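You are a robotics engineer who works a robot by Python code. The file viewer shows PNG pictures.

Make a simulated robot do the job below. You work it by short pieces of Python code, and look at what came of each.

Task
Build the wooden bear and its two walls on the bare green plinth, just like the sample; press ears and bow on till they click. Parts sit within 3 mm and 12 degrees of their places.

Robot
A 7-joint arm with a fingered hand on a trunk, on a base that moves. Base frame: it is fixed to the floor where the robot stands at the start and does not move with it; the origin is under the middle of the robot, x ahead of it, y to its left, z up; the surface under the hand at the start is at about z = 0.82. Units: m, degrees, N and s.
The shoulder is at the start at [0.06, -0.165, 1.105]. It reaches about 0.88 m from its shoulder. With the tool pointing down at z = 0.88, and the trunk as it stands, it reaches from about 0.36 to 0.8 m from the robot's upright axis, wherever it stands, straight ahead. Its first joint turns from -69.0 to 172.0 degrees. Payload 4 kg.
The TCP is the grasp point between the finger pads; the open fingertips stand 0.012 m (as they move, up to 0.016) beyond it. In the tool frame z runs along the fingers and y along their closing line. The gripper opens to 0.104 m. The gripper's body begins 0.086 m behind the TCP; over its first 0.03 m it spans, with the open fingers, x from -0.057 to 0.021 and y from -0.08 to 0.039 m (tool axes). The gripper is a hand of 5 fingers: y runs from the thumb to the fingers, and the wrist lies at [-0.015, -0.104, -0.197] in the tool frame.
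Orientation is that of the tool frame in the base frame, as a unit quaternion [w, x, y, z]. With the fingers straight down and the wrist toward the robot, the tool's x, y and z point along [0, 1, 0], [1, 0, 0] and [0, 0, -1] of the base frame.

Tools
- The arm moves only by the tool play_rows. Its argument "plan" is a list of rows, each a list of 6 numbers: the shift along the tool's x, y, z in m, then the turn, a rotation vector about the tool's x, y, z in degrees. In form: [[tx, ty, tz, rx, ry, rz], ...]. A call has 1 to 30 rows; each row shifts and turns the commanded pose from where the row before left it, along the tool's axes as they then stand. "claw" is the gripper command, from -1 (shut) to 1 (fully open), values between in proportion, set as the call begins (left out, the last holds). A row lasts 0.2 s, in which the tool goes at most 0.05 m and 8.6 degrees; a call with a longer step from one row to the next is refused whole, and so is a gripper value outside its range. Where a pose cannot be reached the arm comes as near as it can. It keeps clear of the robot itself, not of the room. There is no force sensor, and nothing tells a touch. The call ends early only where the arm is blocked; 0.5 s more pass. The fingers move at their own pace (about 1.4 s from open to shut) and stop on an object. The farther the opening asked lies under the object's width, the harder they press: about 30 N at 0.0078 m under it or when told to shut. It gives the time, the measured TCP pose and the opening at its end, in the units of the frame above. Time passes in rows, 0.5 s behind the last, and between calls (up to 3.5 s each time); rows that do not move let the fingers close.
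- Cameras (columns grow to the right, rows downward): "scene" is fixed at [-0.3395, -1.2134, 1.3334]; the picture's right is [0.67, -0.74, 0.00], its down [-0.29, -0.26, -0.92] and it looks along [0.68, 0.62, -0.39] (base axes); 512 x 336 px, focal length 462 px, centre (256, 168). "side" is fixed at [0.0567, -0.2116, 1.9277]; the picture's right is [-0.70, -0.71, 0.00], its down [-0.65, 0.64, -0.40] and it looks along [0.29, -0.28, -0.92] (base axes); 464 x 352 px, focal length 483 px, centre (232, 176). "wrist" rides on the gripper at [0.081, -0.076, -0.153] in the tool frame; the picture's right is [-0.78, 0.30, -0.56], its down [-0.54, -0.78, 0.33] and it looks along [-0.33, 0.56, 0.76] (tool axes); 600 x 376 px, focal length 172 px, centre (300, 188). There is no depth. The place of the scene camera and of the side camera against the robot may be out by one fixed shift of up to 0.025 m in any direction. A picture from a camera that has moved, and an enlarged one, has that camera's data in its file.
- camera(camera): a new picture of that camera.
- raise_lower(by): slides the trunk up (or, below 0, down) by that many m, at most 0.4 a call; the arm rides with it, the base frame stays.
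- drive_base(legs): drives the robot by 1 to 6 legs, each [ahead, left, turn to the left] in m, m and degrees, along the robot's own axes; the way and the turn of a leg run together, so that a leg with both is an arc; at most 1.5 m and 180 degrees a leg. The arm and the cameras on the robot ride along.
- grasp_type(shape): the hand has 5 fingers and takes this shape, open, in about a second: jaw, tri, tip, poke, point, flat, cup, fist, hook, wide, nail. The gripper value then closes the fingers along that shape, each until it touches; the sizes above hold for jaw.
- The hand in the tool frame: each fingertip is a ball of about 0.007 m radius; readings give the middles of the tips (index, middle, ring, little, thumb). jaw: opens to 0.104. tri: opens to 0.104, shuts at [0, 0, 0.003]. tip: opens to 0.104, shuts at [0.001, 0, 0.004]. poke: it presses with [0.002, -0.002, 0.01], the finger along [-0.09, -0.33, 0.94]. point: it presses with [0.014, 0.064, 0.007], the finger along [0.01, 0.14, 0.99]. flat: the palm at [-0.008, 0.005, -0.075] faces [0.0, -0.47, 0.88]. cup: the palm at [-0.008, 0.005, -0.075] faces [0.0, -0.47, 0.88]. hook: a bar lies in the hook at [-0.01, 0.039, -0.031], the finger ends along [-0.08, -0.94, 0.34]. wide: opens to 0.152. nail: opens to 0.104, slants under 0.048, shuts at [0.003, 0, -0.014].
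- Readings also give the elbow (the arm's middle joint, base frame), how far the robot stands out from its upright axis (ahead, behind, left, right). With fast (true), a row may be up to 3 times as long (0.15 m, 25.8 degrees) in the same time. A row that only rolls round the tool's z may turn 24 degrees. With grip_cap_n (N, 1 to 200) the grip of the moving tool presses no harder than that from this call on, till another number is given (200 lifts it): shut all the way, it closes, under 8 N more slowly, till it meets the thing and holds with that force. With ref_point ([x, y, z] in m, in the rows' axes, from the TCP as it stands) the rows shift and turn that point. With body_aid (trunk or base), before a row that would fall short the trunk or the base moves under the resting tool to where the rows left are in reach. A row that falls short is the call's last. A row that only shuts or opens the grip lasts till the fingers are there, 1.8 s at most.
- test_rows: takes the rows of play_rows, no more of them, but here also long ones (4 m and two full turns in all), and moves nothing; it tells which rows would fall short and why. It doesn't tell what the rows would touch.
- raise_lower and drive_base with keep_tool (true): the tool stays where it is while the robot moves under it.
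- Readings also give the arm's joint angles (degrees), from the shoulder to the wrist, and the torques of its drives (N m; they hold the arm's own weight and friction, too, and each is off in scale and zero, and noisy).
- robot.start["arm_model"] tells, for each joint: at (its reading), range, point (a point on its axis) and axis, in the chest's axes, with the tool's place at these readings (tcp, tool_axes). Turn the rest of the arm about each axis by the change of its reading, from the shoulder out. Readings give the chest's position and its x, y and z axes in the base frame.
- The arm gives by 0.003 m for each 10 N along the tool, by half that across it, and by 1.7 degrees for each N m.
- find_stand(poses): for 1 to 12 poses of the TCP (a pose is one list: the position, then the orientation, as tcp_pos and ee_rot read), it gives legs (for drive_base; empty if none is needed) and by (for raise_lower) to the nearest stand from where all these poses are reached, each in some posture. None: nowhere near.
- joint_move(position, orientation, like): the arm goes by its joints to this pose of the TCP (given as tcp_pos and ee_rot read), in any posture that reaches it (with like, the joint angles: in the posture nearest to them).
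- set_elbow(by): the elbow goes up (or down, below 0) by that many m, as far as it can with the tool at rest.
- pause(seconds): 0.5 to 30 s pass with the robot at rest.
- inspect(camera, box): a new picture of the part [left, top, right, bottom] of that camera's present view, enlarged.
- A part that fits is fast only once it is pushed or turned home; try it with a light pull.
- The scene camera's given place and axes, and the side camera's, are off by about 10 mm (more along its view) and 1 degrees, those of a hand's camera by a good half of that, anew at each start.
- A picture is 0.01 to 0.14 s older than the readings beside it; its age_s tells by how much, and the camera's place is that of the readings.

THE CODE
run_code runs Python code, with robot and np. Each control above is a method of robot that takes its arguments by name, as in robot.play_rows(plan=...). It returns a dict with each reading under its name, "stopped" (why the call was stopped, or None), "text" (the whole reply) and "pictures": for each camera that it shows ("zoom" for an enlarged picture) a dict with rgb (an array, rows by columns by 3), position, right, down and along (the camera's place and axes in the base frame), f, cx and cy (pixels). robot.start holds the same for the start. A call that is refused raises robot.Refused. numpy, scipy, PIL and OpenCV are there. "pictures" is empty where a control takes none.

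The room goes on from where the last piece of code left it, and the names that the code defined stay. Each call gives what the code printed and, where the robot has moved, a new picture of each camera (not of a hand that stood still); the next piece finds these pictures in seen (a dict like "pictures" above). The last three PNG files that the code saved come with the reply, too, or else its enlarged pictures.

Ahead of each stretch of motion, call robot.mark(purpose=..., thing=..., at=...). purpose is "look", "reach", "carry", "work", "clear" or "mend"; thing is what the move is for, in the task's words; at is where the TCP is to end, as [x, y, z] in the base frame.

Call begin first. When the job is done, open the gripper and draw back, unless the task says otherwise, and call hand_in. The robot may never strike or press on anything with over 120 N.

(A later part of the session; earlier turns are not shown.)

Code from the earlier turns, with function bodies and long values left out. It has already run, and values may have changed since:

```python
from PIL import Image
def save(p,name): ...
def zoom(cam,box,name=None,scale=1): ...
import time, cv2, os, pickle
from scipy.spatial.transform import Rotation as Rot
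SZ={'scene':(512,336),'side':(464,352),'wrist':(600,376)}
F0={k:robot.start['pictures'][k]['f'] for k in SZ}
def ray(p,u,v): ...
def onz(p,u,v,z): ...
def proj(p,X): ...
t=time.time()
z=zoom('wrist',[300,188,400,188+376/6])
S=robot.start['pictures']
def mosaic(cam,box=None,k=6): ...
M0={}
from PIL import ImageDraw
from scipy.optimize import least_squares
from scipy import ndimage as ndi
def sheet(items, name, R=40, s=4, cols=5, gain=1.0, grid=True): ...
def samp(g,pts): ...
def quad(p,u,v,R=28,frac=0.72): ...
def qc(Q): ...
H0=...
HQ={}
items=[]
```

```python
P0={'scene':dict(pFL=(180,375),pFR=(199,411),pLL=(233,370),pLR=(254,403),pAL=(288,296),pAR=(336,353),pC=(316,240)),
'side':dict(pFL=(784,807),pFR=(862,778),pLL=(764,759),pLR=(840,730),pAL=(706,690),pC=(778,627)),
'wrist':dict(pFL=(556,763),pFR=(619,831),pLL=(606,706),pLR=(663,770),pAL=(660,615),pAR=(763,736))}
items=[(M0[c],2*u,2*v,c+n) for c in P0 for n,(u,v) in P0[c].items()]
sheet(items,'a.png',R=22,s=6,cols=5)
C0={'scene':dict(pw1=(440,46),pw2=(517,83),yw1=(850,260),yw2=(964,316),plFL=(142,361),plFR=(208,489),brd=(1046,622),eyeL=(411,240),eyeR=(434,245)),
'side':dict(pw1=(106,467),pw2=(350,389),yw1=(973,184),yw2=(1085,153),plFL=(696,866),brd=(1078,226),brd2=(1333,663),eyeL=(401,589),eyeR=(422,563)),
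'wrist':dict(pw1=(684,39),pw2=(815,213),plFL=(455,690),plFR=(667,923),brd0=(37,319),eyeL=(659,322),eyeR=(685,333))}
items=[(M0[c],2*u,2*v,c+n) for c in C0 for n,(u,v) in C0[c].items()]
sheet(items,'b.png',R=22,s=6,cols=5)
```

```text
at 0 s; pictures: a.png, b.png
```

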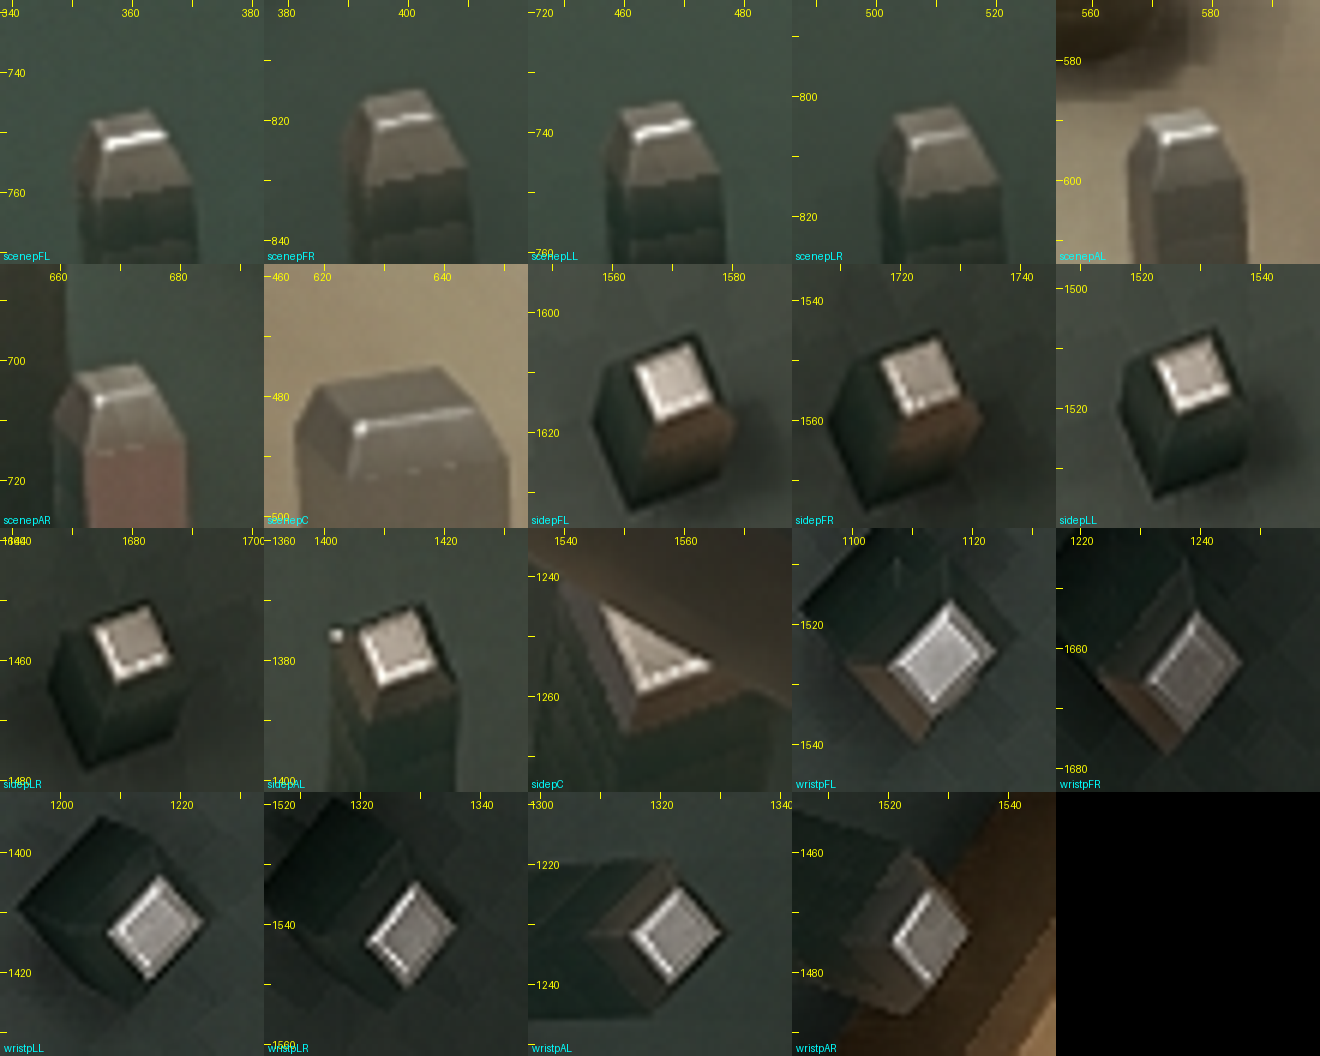

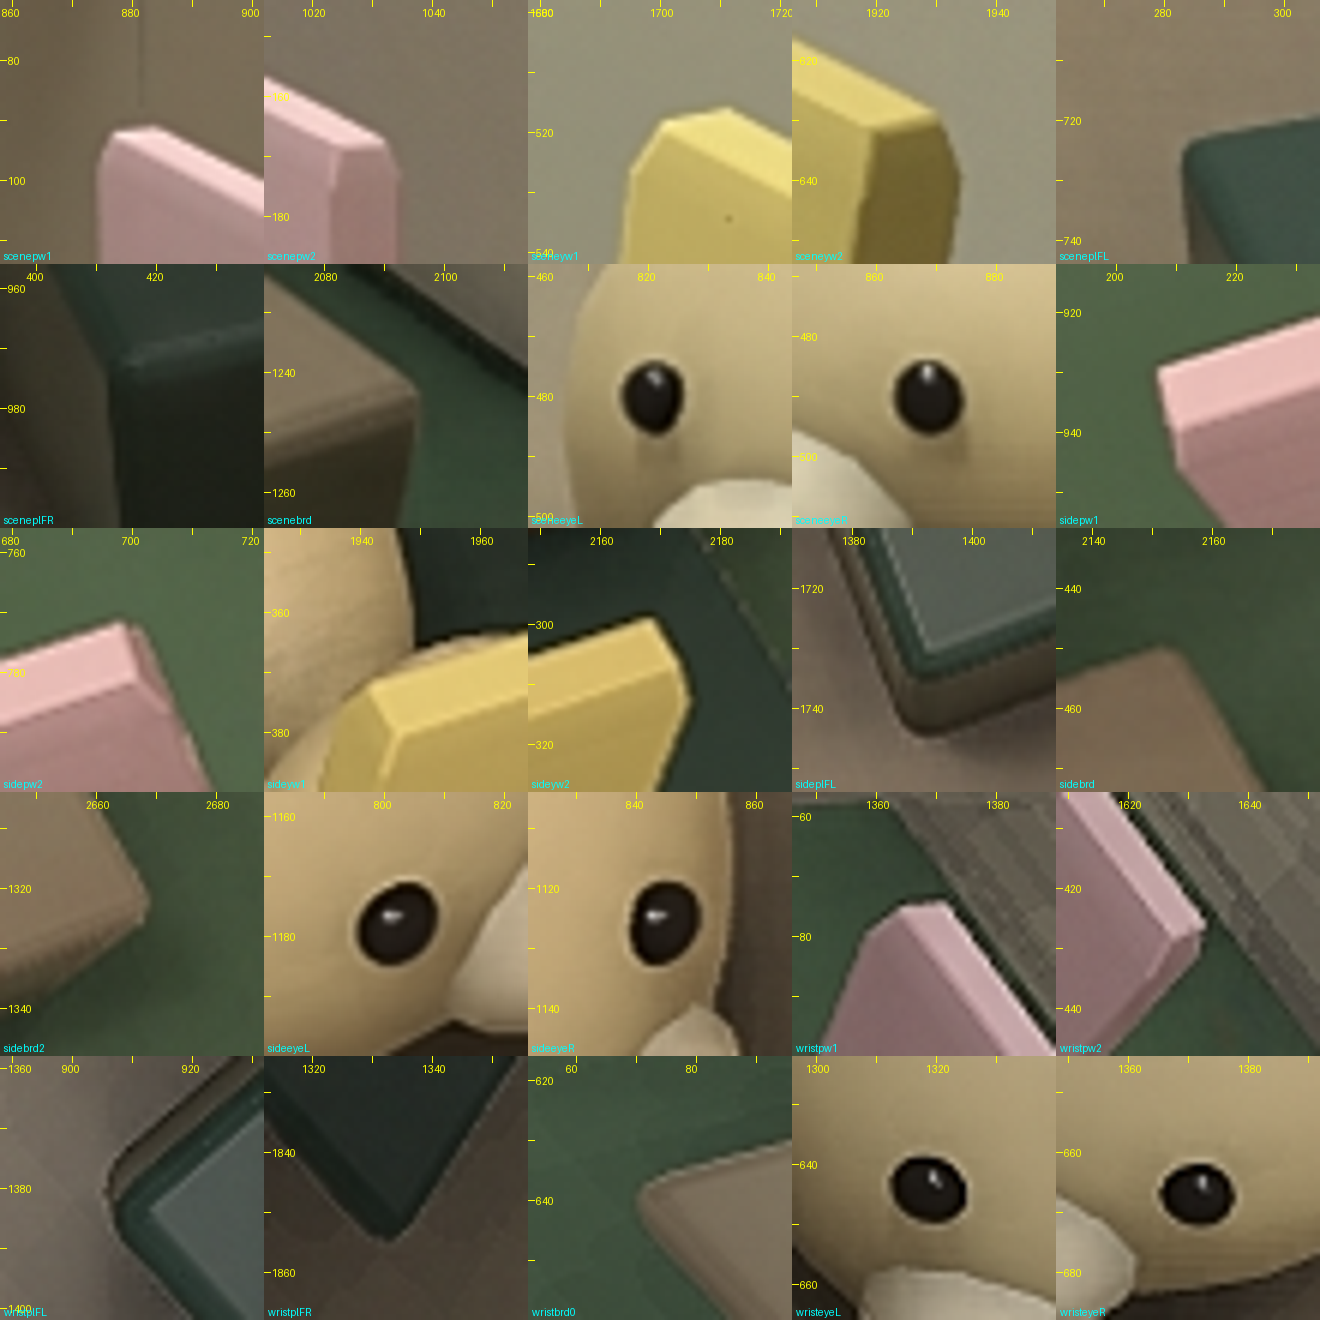

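```python
OBS=[]  # (viewkey, name, xn, yn, sigma in normalized units)
VIEWS={} # viewkey -> dict(cam, T tool pose)
def qR(q): return Rot.from_quat([q[1],q[2],q[3],q[0]]).as_matrix()
def camR(p):
    R=np.stack([p['right'],p['down'],p['along']],1); U,_,V=np.linalg.svd(R); return U@V
def addobs(view,p,name,u,v,sig=0.5):
    global OBS
    OBS=[o for o in OBS if not(o[0]==view and o[1]==name)]
    OBS.append((view,name,(u-p['cx'])/p['f'],(v-p['cy'])/p['f'],sig/p['f']))
def tile2uv(items,i,X,Y,R,s,cols):
    w=int(2*R*s); u0,v0=int(round(items[i][1]))-R,int(round(items[i][2]))-R
    return u0+(X-(i%cols)*w)/s, v0+(Y-(i//cols)*w)/s
vk={'scene':'scene','side':'side','wrist':'w0'}
for (c,n),Q in HQ.items(): addobs(vk[c],M0[c],n,*qc(Q),0.4)
la=[(c,n) for c in P0 for n in P0[c]]; ia=[(M0[c],2*P0[c][n][0],2*P0[c][n][1]) for c,n in la]
pa=[(128,129),(398,108),(656,118),(931,124),(1181,124),(116,381),(396,398),(673,381),(921,377),(1191,375),(131,645),(398,647),(669,634),(942,659),(1193,670),(156,928),(411,935),(676,934),(930,936)]
for i,((c,n),xy) in enumerate(zip(la,pa)): addobs(vk[c],M0[c],n,*tile2uv(ia,i,*xy,22,6,5),1.5 if (c,n)==('side','pC') else 0.5)
lb=[(c,n) for c in C0 for n in C0[c]]; ib=[(M0[c],2*C0[c][n][0],2*C0[c][n][1]) for c,n in lb]
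pb={('scene','pw1'):(134,130),('scene','pw2'):(363.5,144),('scene','yw1'):(697,116),('scene','yw2'):(905,121),('side','pw1'):(1165.5,401),('side','pw2'):(130,651),('side','yw1'):(386,710),('side','yw2'):(664.5,640),('wrist','pw1'):(922.5,904),('wrist','pw2'):(1195,929),('side','plFL'):(931,654),('wrist','plFL'):(150,1211),('scene','eyeL'):(653,398),('scene','eyeR'):(929,397),('side','eyeL'):(397,923),('side','eyeR'):(665,922),('wrist','eyeL'):(929,1190),('wrist','eyeR'):(1198,1194)}
for k,xy in pb.items(): addobs(vk[k[0]],M0[k[0]],k[1],*tile2uv(ib,lb.index(k),*xy,22,6,5),1.2 if 'eye' in k[1] else 0.6)
# nominal hand-eye
R0=qR(robot.start['ee_rot']); p0=np.array(robot.start['tcp_pos'])
Rw=camR(S['wrist']); print(R0.T@Rw, R0.T@(S['wrist']['position']-p0))
VIEWS['w0']=dict(R=Rw,p=S['wrist']['position'].copy())
NOM={c:dict(R=camR(S[c]),p=S[c]['position'].copy()) for c in('scene','side')}
LEVEL=[('pFL','pFR'),('pFL','pLL'),('pFL','pLR'),('pAL','pAR'),('cuffL','cuffR'),('pawL','pawR'),('pw1','pw2'),('yw1','yw2'),('pw1','yw1'),('eyeL','eyeR')]
PTS={}; CAL={}
def tri(rays):
    A=np.zeros((3,3));b=np.zeros(3)
    for o,d in rays:
        d=d/np.linalg.norm(d);Mx=np.eye(3)-np.outer(d,d);A+=Mx;b+=Mx@o
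    return np.linalg.solve(A,b)
def BA(verbose=True,sp=0.0004,sr=0.1):
    from collections import Counter
    cnt=Counter(o[1] for o in OBS); names=[n for n in cnt if cnt[n]>=2]
    obs=[o for o in OBS if cnt[o[1]]>=2]
    wv=[v for v in VIEWS if any(o[0]==v for o in obs)]
    def cams(x):
        C={}
        for i,c in enumerate(('scene','side')):
            C[c]=(NOM[c]['R']@Rot.from_rotvec(x[6*i:6*i+3]).as_matrix(),NOM[c]['p']+x[6*i+3:6*i+6]+x[18:21])
        dR=Rot.from_rotvec(x[12:15]).as_matrix()
        for j,v in enumerate(wv):
            e=x[21+6*j:27+6*j]; R=VIEWS[v]['R']
            C[v]=(R@dR@Rot.from_rotvec(e[:3]).as_matrix(),VIEWS[v]['p']+R@x[15:18]+e[3:])
        return C
    n0=21+6*len(wv)
    x0=np.zeros(n0); x0[:21]=CAL.get('x',np.zeros(21)); C=cams(x0)
    X0=np.array([tri([(C[o[0]][1],C[o[0]][0]@np.array([o[2],o[3],1])) for o in obs if o[1]==n]) for n in names])
    ii=np.array([names.index(o[1]) for o in obs]); uv=np.array([o[2:4] for o in obs]); sg=np.array([o[4] for o in obs])
    d=np.radians
    pri=np.r_[[d(1)]*3,[.012]*3,[d(1)]*3,[.012]*3,[d(.6)]*3,[.006]*3,[.015]*3,([d(sr)]*3+[sp]*3)*len(wv)]
    lv=[(names.index(a),names.index(b)) for a,b in LEVEL if a in names and b in names]
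    def res(x,raw=False):
        C=cams(x); X=x[n0:].reshape(-1,3)
        Rs=np.array([C[o[0]][0] for o in obs]); ps=np.array([C[o[0]][1] for o in obs])
        Y=np.einsum('nij,ni->nj',Rs,X[ii]-ps); r=(Y[:,:2]/Y[:,2:]-uv)/sg[:,None]
        if raw: return r
        return np.r_[r.ravel(),x[:n0]/pri,[(X[a,2]-X[b,2])/0.0001 for a,b in lv]]
    s=least_squares(res,np.r_[x0,X0.ravel()],loss='soft_l1',f_scale=2,x_scale='jac')
    x=s.x; CAL['x']=x[:21].copy(); CAL['C']=cams(x); CAL['dR']=Rot.from_rotvec(x[12:15]).as_matrix(); CAL['dp']=x[15:18].copy()
    cov=np.linalg.inv(s.jac.T@s.jac); sd=np.sqrt(np.diag(cov))
    for i,n in enumerate(names): PTS[n]=x[n0+3*i:n0+3*i+3].copy()
    r=res(x,True)
    print('rms',np.sqrt((r**2).mean()).round(2),'bad',[(o[0],o[1],q.round(1).tolist()) for o,q in zip(obs,r) if np.abs(q).max()>3])
    print('handeye deg',np.degrees(x[12:15]).round(2),np.degrees(sd[12:15]).round(2),'mm',(x[15:18]*1e3).round(1),(sd[15:18]*1e3).round(1))
    if verbose:
        print('fixed',np.degrees(x[0:3]).round(2),(x[3:6]*1e3).round(1),np.degrees(x[6:9]).round(2),(x[9:12]*1e3).round(1),(x[18:21]*1e3).round(1))
        for j,v in enumerate(wv): print(v,np.degrees(x[21+6*j:24+6*j]).round(2),(x[24+6*j:27+6*j]*1e3).round(2))
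        for i,n in enumerate(names): print(n,PTS[n].round(4),(sd[n0+3*i:n0+3*i+3]*1e3).round(1))
BA()
```

```text
[[-0.77648522 -0.53396167 -0.33459773]
 [ 0.29482953 -0.77714202  0.55599085]
 [-0.55690776  0.33306939  0.76086696]] [ 0.08121483 -0.07731483 -0.15177608]
rms 1.4 bad [('scene', 'pFL', [1.1, 6.4]), ('scene', 'pFR', [1.5, 6.1]), ('scene', 'pLL', [-1.3, -7.6]), ('scene', 'pLR', [-1.3, -8.1])]
handeye deg [ 0.29 -0.12  0.73] [0.26 0.19 0.34] mm [ 0.7 -1.3 -1.5] [5.7 5.7 5.8]
fixed [-0.56 -0.2  -0.3 ] [ 0.5 -0.8 -5.3] [ 0.32  0.12 -0.39] [-2.1 -1.4 -2.6] [ -2.4  -3.6 -13.2]
w0 [ 0.01 -0.    0.02] [0.   0.   0.01]
pink [ 0.1788 -0.675   0.8644] [6.2 6.9 8.1]
blue [ 0.4085 -0.3663  0.8617] [6.5 6.  8.2]
dome [ 0.3901 -0.7568  0.871 ] [7.  7.7 8.1]
collar [ 0.1607 -0.8026  0.8473] [6.6 7.9 8.3]
cuffL [ 0.2603 -0.2222  0.8474] [6.  6.1 8.3]
cuffR [ 0.2851 -0.6971  0.8475] [6.4 7.1 8.3]
pawR [ 0.3179 -0.9196  0.8608] [7.3 9.  8.2]
pawL [ 0.4106 -0.5876  0.8608] [6.7 6.6 8.2]
pFL [ 0.177  -0.4339  0.876 ] [5.8 5.8 8. ]
pFR [ 0.1534 -0.4894  0.8762] [5.9 5.9 8. ]
pLL [ 0.2131 -0.4487  0.8758] [5.8 5.8 8. ]
pLR [ 0.1895 -0.5041  0.8758] [5.9 6.  8. ]
pAL [ 0.2713 -0.4454  0.9147] [5.9 5.8 7.7]
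pAR [ 0.2273 -0.5488  0.9147] [6.  6.1 7.7]
pC [ 0.2566 -0.4997  0.9766] [5.9 6.  7.2]
pw1 [ 0.6524 -0.2351  1.0137] [8.4 6.9 7. ]
pw2 [ 0.5841 -0.3963  1.0137] [7.7 6.5 7. ]
yw1 [ 0.3932 -0.8446  1.0137] [7.3 8.4 7. ]
yw2 [ 0.3556 -0.9332  1.0137] [7.4 9.2 7. ]
plFL [ 0.1934 -0.3608  0.8574] [5.8 5.7 8.3]
eyeL [ 0.5014 -0.3422  0.8721] [7.1 6.2 8.1]
eyeR [ 0.507  -0.3679  0.8721] [7.2 6.2 8.1]
at 0 s; pictures: none, as the robot has not moved
```

```python
LEVEL=[('pFL','pFR'),('pLL','pLR'),('pAL','pAR'),('cuffL','cuffR'),('pawL','pawR'),('pw1','pw2'),('yw1','yw2'),('pw1','yw1'),('eyeL','eyeR')]
BA()
def cal(p,view):
    R,pos=CAL['C'][view]; q=dict(p); q.update(position=pos,right=R[:,0],down=R[:,1],along=R[:,2]); return q
for a,b in [('pFR','pFL'),('pLR','pLL'),('pAR','pAL'),('pw2','pw1'),('yw2','yw1')]:
    d=PTS[a]-PTS[b]; print(a,b,np.linalg.norm(d).round(4),np.degrees(np.arctan2(d[1],d[0]))+90)
for (c,n),Q in HQ.items():
    p=cal(M0[c],vk[c]); X=np.array([onz(p,*q,PTS[n][2]) for q in Q]); E=np.roll(X,-1,0)-X
    a=np.angle(np.sum(np.exp(4j*np.arctan2(E[:,1],E[:,0]))))/4
    print(c,n,(np.linalg.norm(E,axis=1)*1e3).round(1),np.degrees(a).round(1))
```

```text
rms 0.25 bad []
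handeye deg [ 0.2  -0.24  0.68] [0.26 0.19 0.34] mm [ 0.6 -1.2 -1.5] [5.7 5.7 5.8]
fixed [-0.64 -0.27 -0.2 ] [-0.3 -1.4 -5.5] [ 0.16  0.19 -0.44] [-0.9 -1.3 -2. ] [ -1.9  -4.2 -12.4]
w0 [ 0.01 -0.01  0.02] [0.   0.   0.01]
pink [ 0.1777 -0.675   0.8636] [6.2 6.9 8.1]
blue [ 0.4075 -0.3658  0.8605] [6.5 6.  8.2]
dome [ 0.3893 -0.7568  0.8696] [7.  7.6 8.1]
collar [ 0.1595 -0.8028  0.8465] [6.6 7.9 8.3]
cuffL [ 0.2591 -0.2215  0.8465] [6.  6.1 8.3]
cuffR [ 0.284  -0.6971  0.8465] [6.4 7.1 8.3]
pawR [ 0.317  -0.9199  0.8595] [7.3 9.  8.2]
pawL [ 0.4097 -0.5874  0.8595] [6.7 6.5 8.2]
pFL [ 0.1758 -0.4334  0.8766] [5.8 5.8 8. ]
pFR [ 0.1523 -0.489   0.8766] [5.9 5.9 8. ]
pLL [ 0.2119 -0.4487  0.8737] [5.8 5.8 8.1]
pLR [ 0.1883 -0.5043  0.8737] [5.9 5.9 8.1]
pAL [ 0.2703 -0.4452  0.9139] [5.9 5.8 7.7]
pAR [ 0.2263 -0.5488  0.9139] [5.9 6.1 7.7]
pC [ 0.2559 -0.4996  0.9758] [5.9 6.  7.2]
pw1 [ 0.6519 -0.2345  1.0123] [8.4 6.9 7. ]
pw2 [ 0.5837 -0.3959  1.0123] [7.7 6.5 7. ]
yw1 [ 0.3928 -0.8448  1.0123] [7.2 8.4 7. ]
yw2 [ 0.3552 -0.9335  1.0123] [7.4 9.2 7. ]
plFL [ 0.1922 -0.3605  0.8568] [5.8 5.7 8.3]
eyeL [ 0.5006 -0.3417  0.8707] [7.1 6.2 8.1]
eyeR [ 0.5061 -0.3674  0.8707] [7.1 6.2 8.1]
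pFR pFL 0.0603 -23.001229595057495
pLR pLL 0.0604 -23.064805560758643
pAR pAL 0.1125 -23.009865933187243
pw2 pw1 0.1752 -22.927389877141778
yw2 yw1 0.0964 -22.93636422468728
scene pink [10.7 10.8 10.7 10.9] 26.0
scene blue [10.5 10.6 10.4 10.6] -4.4
scene dome [10.6 10.7 10.6 10.7] -24.5
scene collar [10.9 10.9 10.8 10.9] -31.0
scene cuffL [6.3 6.8 6.5 6.7] -28.5
scene cuffR [6.7 6.9 6.7 6.8] 30.0
scene pawR [6.8 6.9 6.8 6.9] 7.0
scene pawL [6.6 6.7 6.3 6.8] -34.2
side pink [11.  11.  10.9 10.9] 26.0
side blue [11.  11.  10.9 10.9] -4.6
side dome [10.8 10.9 11.  10.9] -24.6
side collar [10.9 10.9 11.  11. ] -30.4
side cuffL [6.9 7.  6.9 6.9] -28.3
side pawR [6.9 6.9 6.9 6.9] 6.7
wrist pink [11.  10.9 10.9 11. ] 25.7
wrist blue [11.  11.  10.9 10.9] -4.3
wrist collar [11.  10.8 11.  11.1] -30.4
wrist cuffL [7.  7.  6.9 7. ] -28.4
wrist cuffR [6.9 6.8 7.  7. ] 30.3
wrist pawR [7.  7.  6.9 6.8] 6.5
wrist pawL [6.9 7.  6.9 6.9] -35.3
at 0 s; pictures: none, as the robot has not moved
```

```python
A0={c:cal(M0[c],vk[c]) for c in M0}
G0={'scene':dict(ear1=(205,232),ear2=(148,273),footL=(274,265),footR=(686,520),armL=(177,319),armR=(775,595),leg1=(393,643),leg2=(591,340),bow=(613,418),head=(437,243)),
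'side':dict(ear1=(247,861),ear2=(388,917),footL=(420,752),footR=(998,406),armL=(589,845),armR=(1100,370),leg1=(1147,616),leg2=(643,428),bow=(810,434),head=(388,563)),
'wrist':dict(ear1=(348,244),ear2=(306,385),footL=(514,370),footR=(962,734),armL=(452,561),armR=(1017,801),leg2=(833,470),head=(675,312))}
for c,f in zip(G0,'abc'):
    sheet([(M0[c],2*u,2*v,c+n) for n,(u,v) in G0[c].items()],f+'.png',R=110,s=1.5,cols=4)
```

```text
at 0 s; pictures: a.png, b.png, c.png
```

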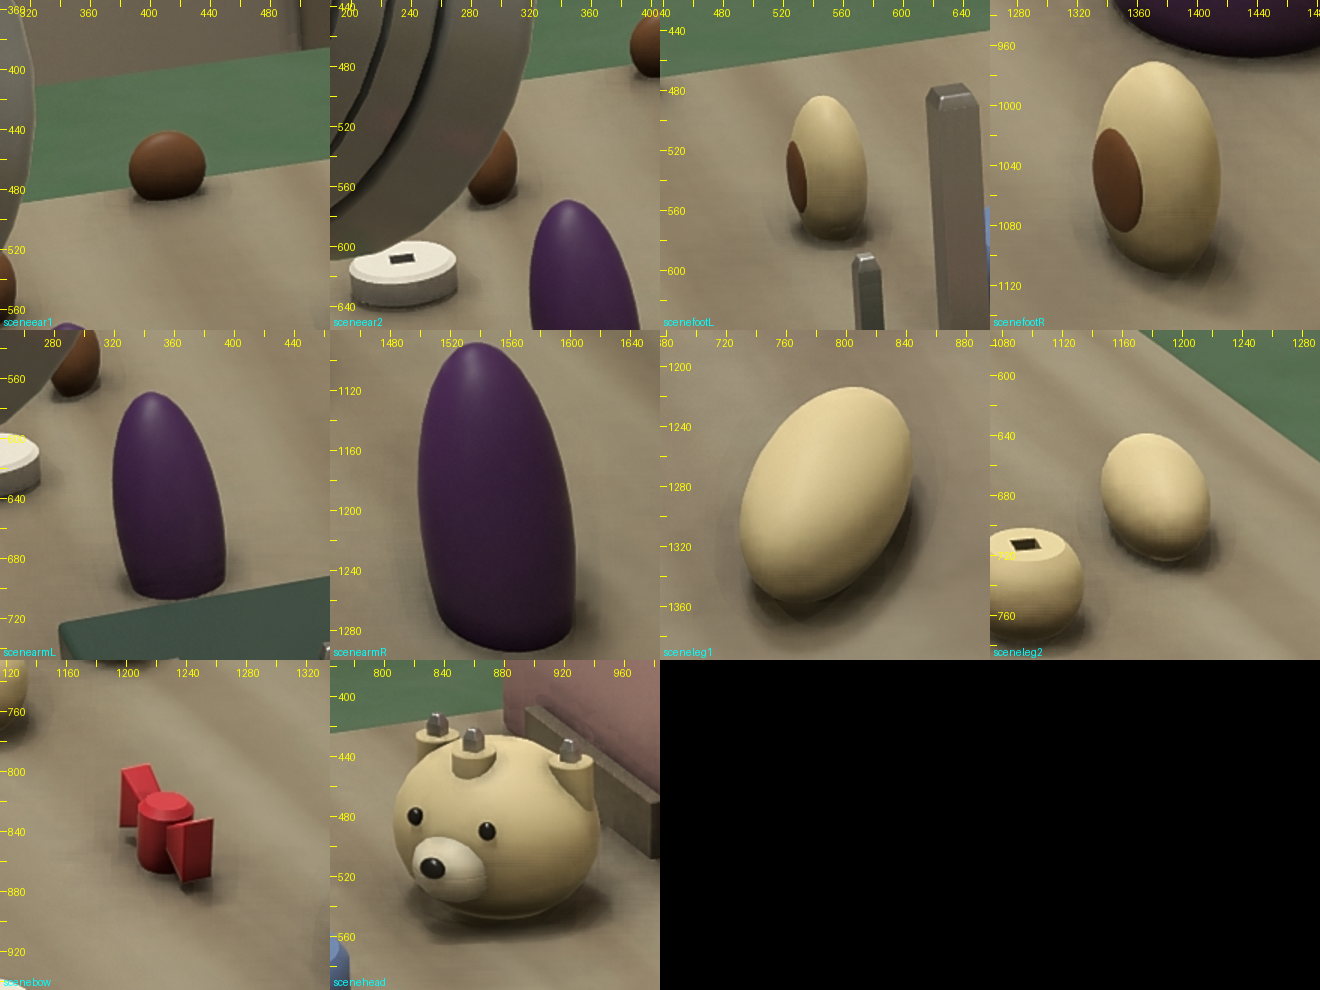

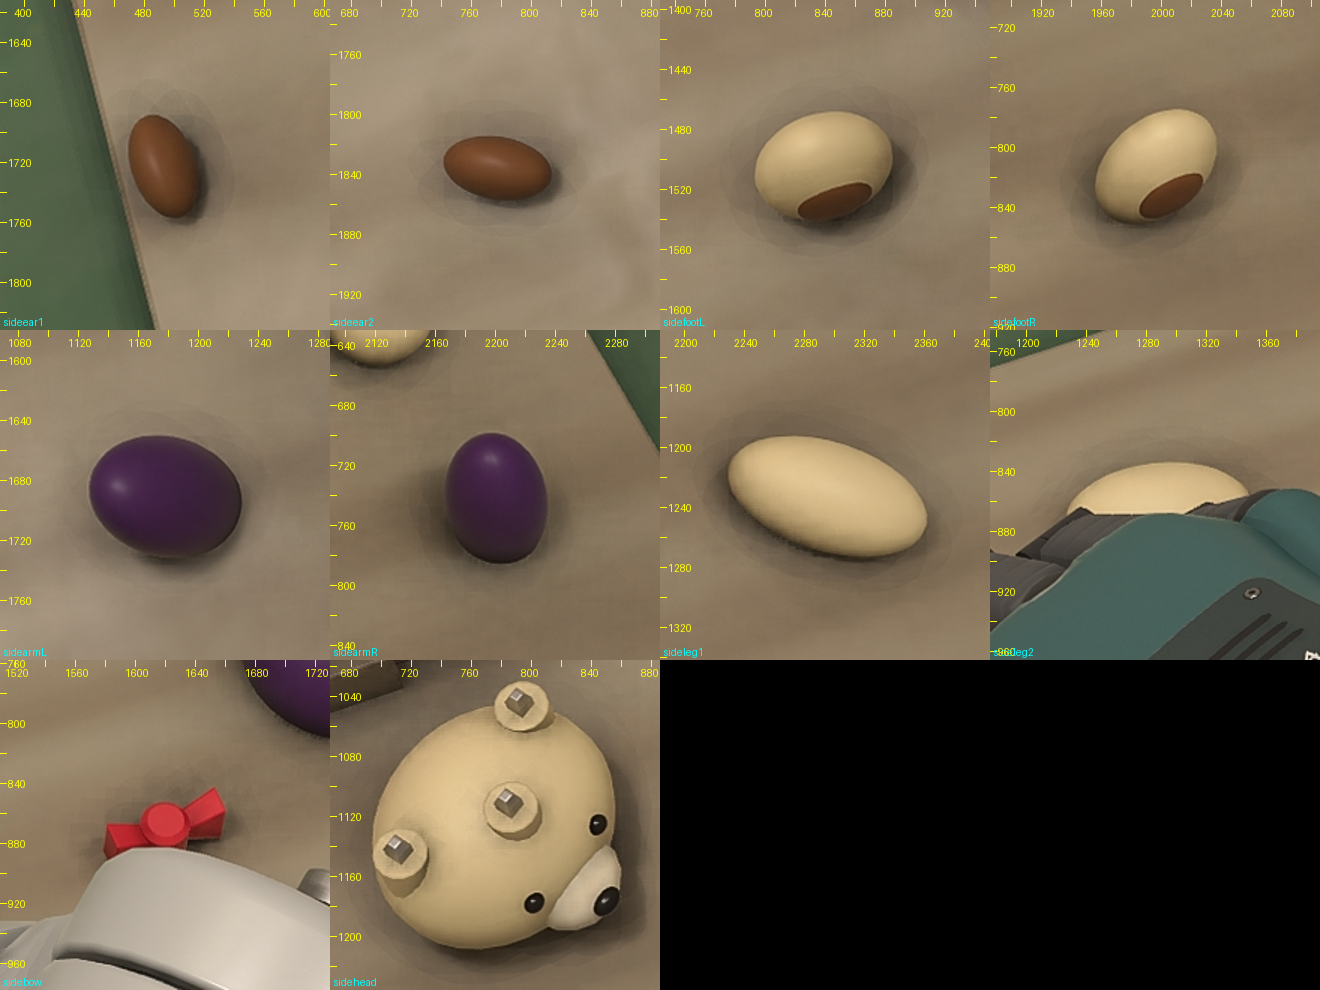

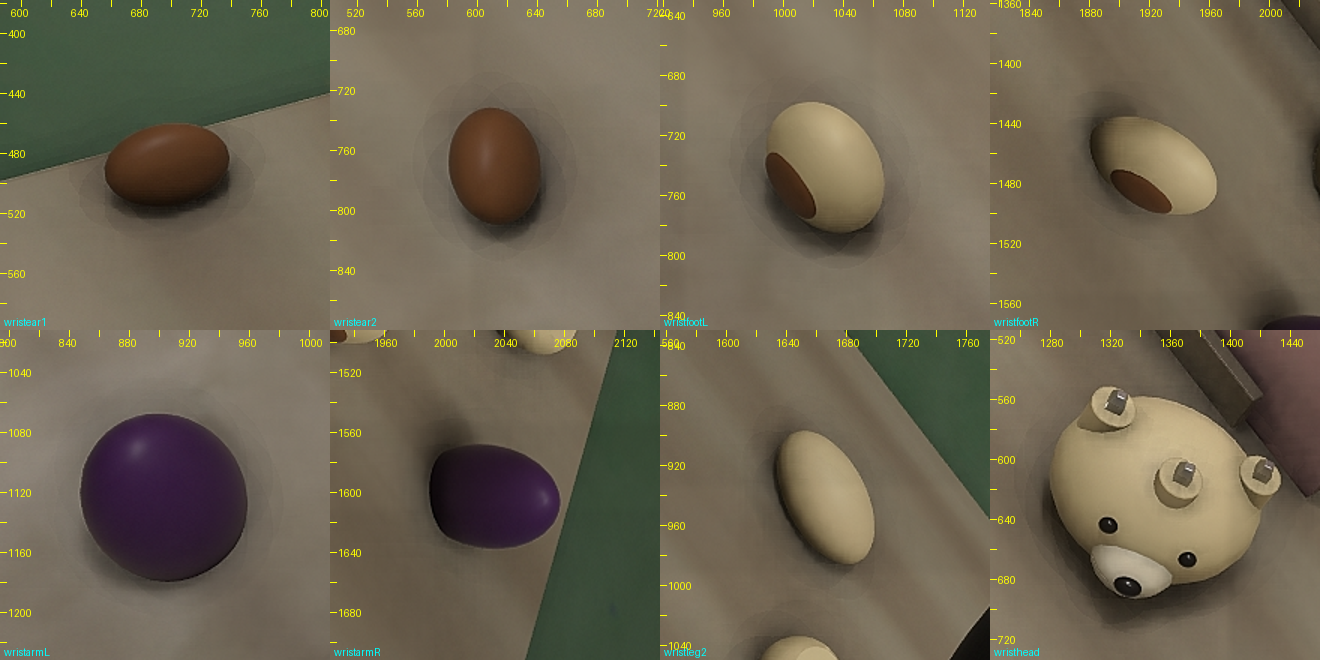

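```python
def Rz(a): return Rot.from_euler('z',a,degrees=True).as_matrix()
def supp_ell(m,c,A,z0,z1):
    # body: c + A s, |s|<=1, A upper triangular in z (z = c_z + A[2,2]*s_z); cut to z0..z1
    w=m@A; s=w/np.linalg.norm(w,axis=1,keepdims=True)
    sz=np.clip(s[:,2],(z0-c[2])/A[2,2],(z1-c[2])/A[2,2])
    h=s[:,:2]/np.maximum(np.linalg.norm(s[:,:2],axis=1,keepdims=True),1e-9)*np.sqrt(np.maximum(1-sz**2,0))[:,None]
    return c+np.c_[h,sz]@A.T
def sil(p,supp,N):
    # supp(m)-> 3D support points ; N image normals
    h=np.zeros(len(N))
    for it in range(4):
        m=N[:,:1]*p['right']+N[:,1:]*p['down']-h[:,None]*p['along']
        X=supp(m); uv=proj(p,X); h=((uv-[p['cx'],p['cy']])*N).sum(1)/p['f']
    return uv
def outline(p,supp,n=90):
    a=np.linspace(0,2*np.pi,720,endpoint=False); N=np.c_[np.cos(a),np.sin(a)]; uv=sil(p,supp,N)
    uv=np.r_[uv,uv[:1]]; L=np.r_[0,np.cumsum(np.linalg.norm(np.diff(uv,axis=0),axis=1)+1e-9)]
    t=np.linspace(0,L[-1],n,endpoint=False); aa=np.interp(t,L,np.r_[a,2*np.pi])
    return np.c_[np.interp(t,L,uv[:,0]),np.interp(t,L,uv[:,1])],np.c_[np.cos(aa),np.sin(aa)]
def edges(p,uv,N,rng):
    s=np.arange(-rng-3,rng+3.01,0.25); T=np.c_[-N[:,1],N[:,0]]
    prof=0
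    for o in(-1,0,1):
        P=uv[:,None]+N[:,None]*s[None,:,None]+o*T[:,None]
        prof=prof+np.stack([ndi.map_coordinates(p['rgb'][...,k],[P[...,1]-.5,P[...,0]-.5],order=1,mode='nearest',output=float) for k in range(3)],-1)/3
    g=np.linalg.norm(ndi.gaussian_filter1d(prof,3.5,axis=1,order=1),axis=2)*4
    gg=g*np.exp(-(s/(rng*1.2))**2/2); gg[:,np.abs(s)>rng]=0
    i=gg.argmax(1); r=np.arange(len(i)); i=np.clip(i,1,len(s)-2)
    a,b,c=g[r,i-1],g[r,i],g[r,i+1]; off=np.clip(0.5*(a-c)/np.minimum(a-2*b+c,-1e-9),-1,1)
    ok=(b>2.0)&(np.abs(s[i])<rng-0.2)
    return uv+N*(s[i]+off*.25)[:,None],ok,b
def fit(model,x0,views,free=None,rngs=(10,6,4,3,2),prior=None,masks=None,n=90):
    # model(x)-> supp ; x in mm / deg
    x=np.array(x0,float); free=list(range(len(x))) if free is None else list(free); xi=x.copy()
    for rng in rngs:
        D=[]
        for j,p in enumerate(views):
            uv,N=outline(p,model(x),n); E,ok,b=edges(p,uv,N,rng)
            if masks and masks[j] is not None: ok&=masks[j](uv,N)
            D.append((p,E[ok],N[ok]))
        def res(y):
            xx=x.copy(); xx[free]=y; m=model(xx)
            r=[((sil(p,m,N)-E)*N).sum(1) for p,E,N in D if len(E)]
            if prior is not None: r.append(((xx-xi)/np.array(prior))[free])
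            return np.concatenate(r)
        s=least_squares(res,x[free],loss='cauchy',f_scale=max(0.4,rng/5),diff_step=None,x_scale=1.0,max_nfev=30); x[free]=s.x
    r=s.fun; inl=np.abs(r)<1
    try: sd=np.sqrt(np.diag(np.linalg.inv(s.jac.T@s.jac)))*0.5
    except: sd=None
    return x,dict(rms=np.sqrt((r[inl]**2).mean()),inl=inl.mean(),sd=sd,n=len(r))
def ell(x):
    # x,y,z0(bottom), zc(above bottom), a(along yaw), b, c, yaw, shear along yaw, top (above bottom), x offset of centre along yaw
    R=Rz(x[7]); A=R@np.array([[x[4],0,x[8]*x[6]/100],[0,x[5],0],[0,0,x[6]]])*1e-3
    c=np.array([x[0],x[1],x[2]+x[3]])*1e-3+R[:,0]*x[8]/100*x[3]*1e-3
    return lambda m:supp_ell(m,c,A,x[2]*1e-3,(x[2]+x[9])*1e-3)
def cen(n,Gs=G0,As=A0): return tri([(As[c]['position'],ray(As[c],2*Gs[c][n][0],2*Gs[c][n][1])) for c in Gs if n in Gs[c]])
for n in G0['scene']: print(n,(cen(n)*1e3).round(1))
def show(fits,name,R=110,s=1.5,cols=4):
    it=[]
    for lab,p,supp in fits:
        uv,N=outline(p,supp,120); c=(uv.max(0)+uv.min(0))/2; it.append((p,c[0],c[1],lab,uv))
    sheet(it,name,R=R,s=s,cols=cols)
# board height from the collar's side, cuffs
for nm,(u,v),c in [('brd',(2*1046-22+(417-264)/6,2*622-22+(392-264)/6),'scene')]:
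    print(tri([(A0['scene']['position'],ray(A0['scene'],u,v)),(A0['side']['position'],ray(A0['side'],2156-22+(1172-1056)/6,452-22+(650-528)/6))]))
```

```text
ear1 [ 423.1 -128.1  847.3]
ear2 [ 321.2 -176.8  845.8]
footL [ 395.6 -270.2  857.2]
footR [ 289.9 -803.8  855.8]
armL [ 257.  -314.2  860.1]
armR [ 253.3 -890.3  858.2]
leg1 [  86.8 -751.1  847. ]
leg2 [ 479.5 -577.2  847.9]
bow [ 381.9 -675.2  847.5]
head [ 527.6 -349.1  862. ]
[ 0.36731646 -1.00539825  0.83550455]
at 0 s; pictures: none, as the robot has not moved
```

```python
ZB=836.5
FIT={}; fits=[]
init={'ear1':[ZB,9,13,8,13,-25,0,99],'ear2':[ZB,9,13,8,13,55,0,99],'footL':[ZB,20,17,13,24,65,0,99],'footR':[ZB,20,17,13,24,70,0,99],
'leg1':[ZB,12,28,14,14,60,0,99],'leg2':[ZB,12,28,14,14,45,0,99],'armL':[ZB,15,15,15,40,45,25,99],'armR':[ZB,15,15,15,40,20,25,99],'head':[ZB,25,33,28,27,100,0,99]}
for n,v in init.items():
    c=cen(n)*1e3; x0=[c[0],c[1]]+v
    if 'arm' in n: x0[0]-=6*np.cos(np.radians(v[5])); x0[1]-=6*np.sin(np.radians(v[5]))
    cs=[k for k in G0 if n in G0[k] and (k,n) not in[('side','leg2')]]
    free=[0,1,3,4,5,6,7]+([8,2] if 'arm' in n else [])+([2] if 'ear' in n else [])
    x,info=fit(ell,x0,[A0[k] for k in cs],free,rngs=(16,12,8,6,4,3,2))
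    FIT[n]=x; print(n,x.round(2).tolist(),round(info['rms'],2),round(info['inl'],2),info['sd'].round(2))
    fits+=[(n+k,A0[k],ell(x)) for k in cs]
show(fits[:12],'a.png'); show(fits[12:],'b.png')
```

```text
ear1 [423.68, -127.7, 837.28, 4.55, 13.97, 7.69, 16.92, -16.73, 0.0, 99.0] 0.43 0.83 [0.07 0.04 0.3  0.05 0.05 0.3  0.43 0.12]
ear2 [319.94, -177.03, 836.33, 4.23, 14.02, 7.34, 21.92, 35.39, 0.0, 99.0] 0.4 0.79 [0.06 0.06 0.55 0.07 0.04 0.85 0.29 0.1 ]
footL [396.38, -270.26, 836.5, 17.62, 16.93, 11.27, 24.63, 67.12, 0.0, 99.0] 0.29 0.91 [0.05 0.03 0.13 0.04 0.05 0.16 0.33]
footR [289.78, -804.18, 836.5, 17.44, 16.91, 11.25, 24.86, 66.87, 0.0, 99.0] 0.32 0.93 [0.03 0.03 0.06 0.05 0.05 0.08 0.25]
leg1 [86.56, -751.39, 836.5, 10.96, 25.76, 13.85, 15.53, 25.57, 0.0, 99.0] 0.29 0.97 [0.04 0.03 0.04 0.06 0.04 0.09 0.21]
leg2 [477.43, -576.9, 836.5, 8.71, 26.45, 14.07, 17.92, 52.49, 0.0, 99.0] 0.39 0.81 [0.11 0.09 0.16 0.16 0.09 0.2  0.35]
armL [255.24, -319.6, 836.52, 15.96, 14.38, 14.43, 34.16, 66.72, 30.56, 99.0] 0.16 0.98 [0.07 0.12 0.23 0.1  0.02 0.27 0.25 0.52 0.07]
armR [250.55, -896.71, 836.4, 15.95, 14.37, 14.41, 34.36, 66.97, 29.94, 99.0] 0.17 0.97 [0.04 0.04 0.17 0.06 0.04 0.15 0.34 0.16 0.07]
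head [528.51, -349.09, 836.5, 24.76, 33.89, 29.16, 29.02, 101.43, 0.0, 99.0] 0.29 0.88 [0.05 0.03 0.06 0.04 0.06 0.09 0.44]
at 0 s; pictures: a.png, b.png
```

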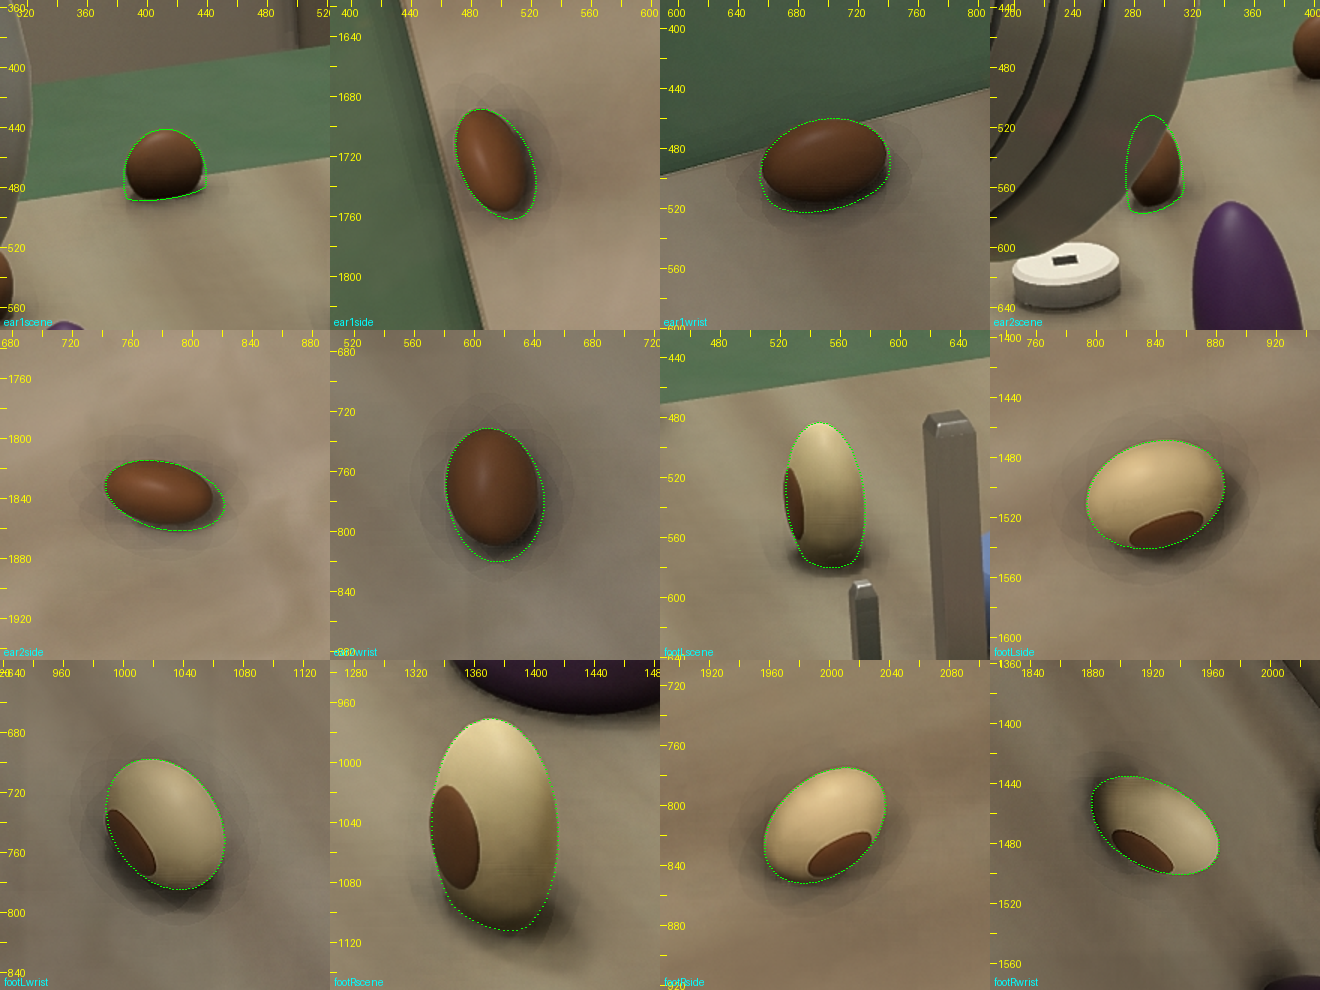

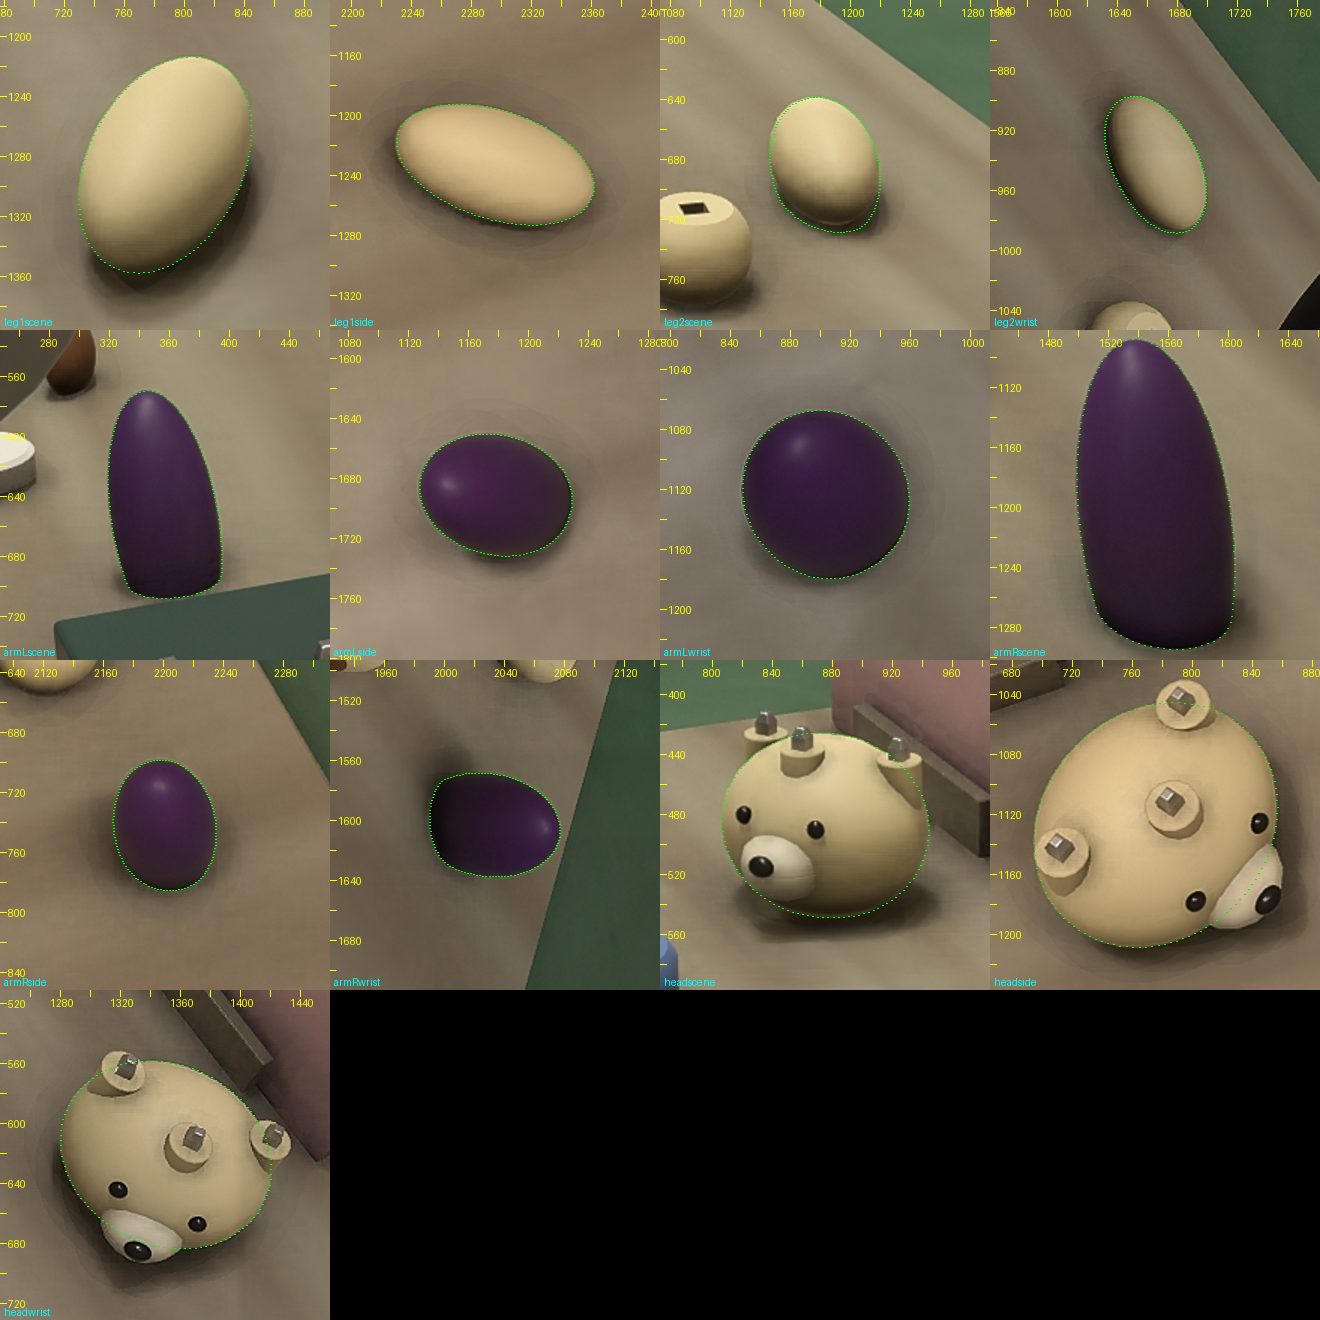

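```python
fits=[]
def chroma(p):
    r=ndi.gaussian_filter(p['rgb'].astype(np.float32),(0.6,0.6,0))+6; q=dict(p); s=r.sum(2,keepdims=True)
    q['rgb']=(r/s*700-130).clip(0,255); return q
AC={c:chroma(A0[c]) for c in A0}
for n,x0,cs in [('ear1',[423.5,-128,ZB,8,13,7.3,13,-16,0,99],['scene','side','wrist']),('ear2',[320.5,-177,ZB,8,13,7.3,13,35,0,99],['side','wrist'])]:
    x,info=fit(ell,x0,[AC[k] for k in cs],[0,1,3,4,5,6,7] if n=='ear1' else [0,1,7],rngs=(4,3,2)) if n=='ear1' else fit(ell,np.r_[x0[:2],FIT['ear1'][2:7],x0[7:]],[AC[k] for k in cs],[0,1,7],rngs=(4,3,2))
    FIT[n]=x; print(n,x.round(2).tolist(),round(info['rms'],2),round(info['inl'],2),info['sd'].round(2)); fits+=[(n+k,A0[k],ell(x)) for k in cs]
x,info=fit(ell,np.r_[478.5,-576.9,FIT['leg1'][2:7],50,0,99],[A0['scene'],A0['wrist']],[0,1,7],rngs=(5,3,2)); FIT['leg2']=x; print('leg2',x.round(2).tolist(),info); fits+=[('leg2',A0[k],ell(x)) for k in('scene','wrist','side')]
show(fits,'a.png')
def rev(x): # x,y,z0,zc,r,c,top
    return ell([x[0],x[1],x[2],x[3],x[4],x[4],x[5],0,0,x[6]])
fits=[]
for n,r_,zc,c_,cs in [('pink',37,13,22,['scene','wrist']),('blue',32,12,25,['side','wrist']),('dome',30,6,28,['scene','side']),('collar',21,5,30,['scene','side','wrist']),('cuffL',16,5,30,['side','wrist']),('cuffR',16,5,30,['scene','wrist']),('pawR',15,11,15,['scene','side','wrist']),('pawL',15,11,15,['scene','wrist'])]:
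    P=PTS[n]*1e3; x,info=fit(rev,[P[0],P[1],ZB,zc,r_,c_,P[2]-ZB],[A0[k] for k in cs],[3,4,5],rngs=(14,10,6,4,2))
    FIT[n]=x; print(n,x.round(2).tolist(),round(info['rms'],2),round(info['inl'],2)); fits+=[(n+k,A0[k],rev(x)) for k in cs[:2]]
show(fits,'b.png',R=130,s=1.25)
```

```text
ear1 [423.9, -127.74, 836.5, 9.38, 12.75, 6.97, 12.67, -20.4, 0.0, 99.0] 0.25 1.0 [0.04 0.03 0.08 0.03 0.03 0.09 0.27]
ear2 [320.42, -176.78, 836.5, 9.38, 12.75, 6.97, 12.67, 36.95, 0.0, 99.0] 0.17 1.0 [0.02 0.02 0.19]
leg2 [477.36, -576.71, 836.5, 10.96, 25.76, 13.85, 15.53, 53.77, 0.0, 99.0] {'rms': np.float64(0.4116337980334757), 'inl': np.float64(0.9523809523809523), 'sd': array([0.07223753, 0.07336654, 0.31015704]), 'n': 168}
pink [177.68, -675.03, 836.5, 7.37, 37.58, 31.32, 27.08] 0.47 0.62
code12:49: RuntimeWarning: invalid value encountered in sqrt
  try: sd=np.sqrt(np.diag(np.linalg.inv(s.jac.T@s.jac)))*0.5
blue [407.47, -365.82, 836.5, -3149.84, 97.38, 3304.16, 24.0] 0.41 0.77
dome [389.26, -756.84, 836.5, 8.67, 29.7, 28.29, 33.08] 0.45 0.88
collar [159.51, -802.83, 836.5, 8.01, 21.07, 1.89, 9.99] 0.22 0.95
cuffL [259.08, -221.54, 836.5, 8.32, 15.07, 0.0, 10.0] 0.1 1.0
cuffR [283.98, -697.13, 836.5, 3.45, 16.25, 12.01, 10.0] 0.37 0.73
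pawR [316.98, -919.87, 836.5, 11.38, 15.42, 15.6, 22.96] 0.33 0.88
pawL [409.7, -587.42, 836.5, 9.58, 15.63, 18.07, 22.96] 0.39 0.77
at 0 s; pictures: a.png, b.png
```

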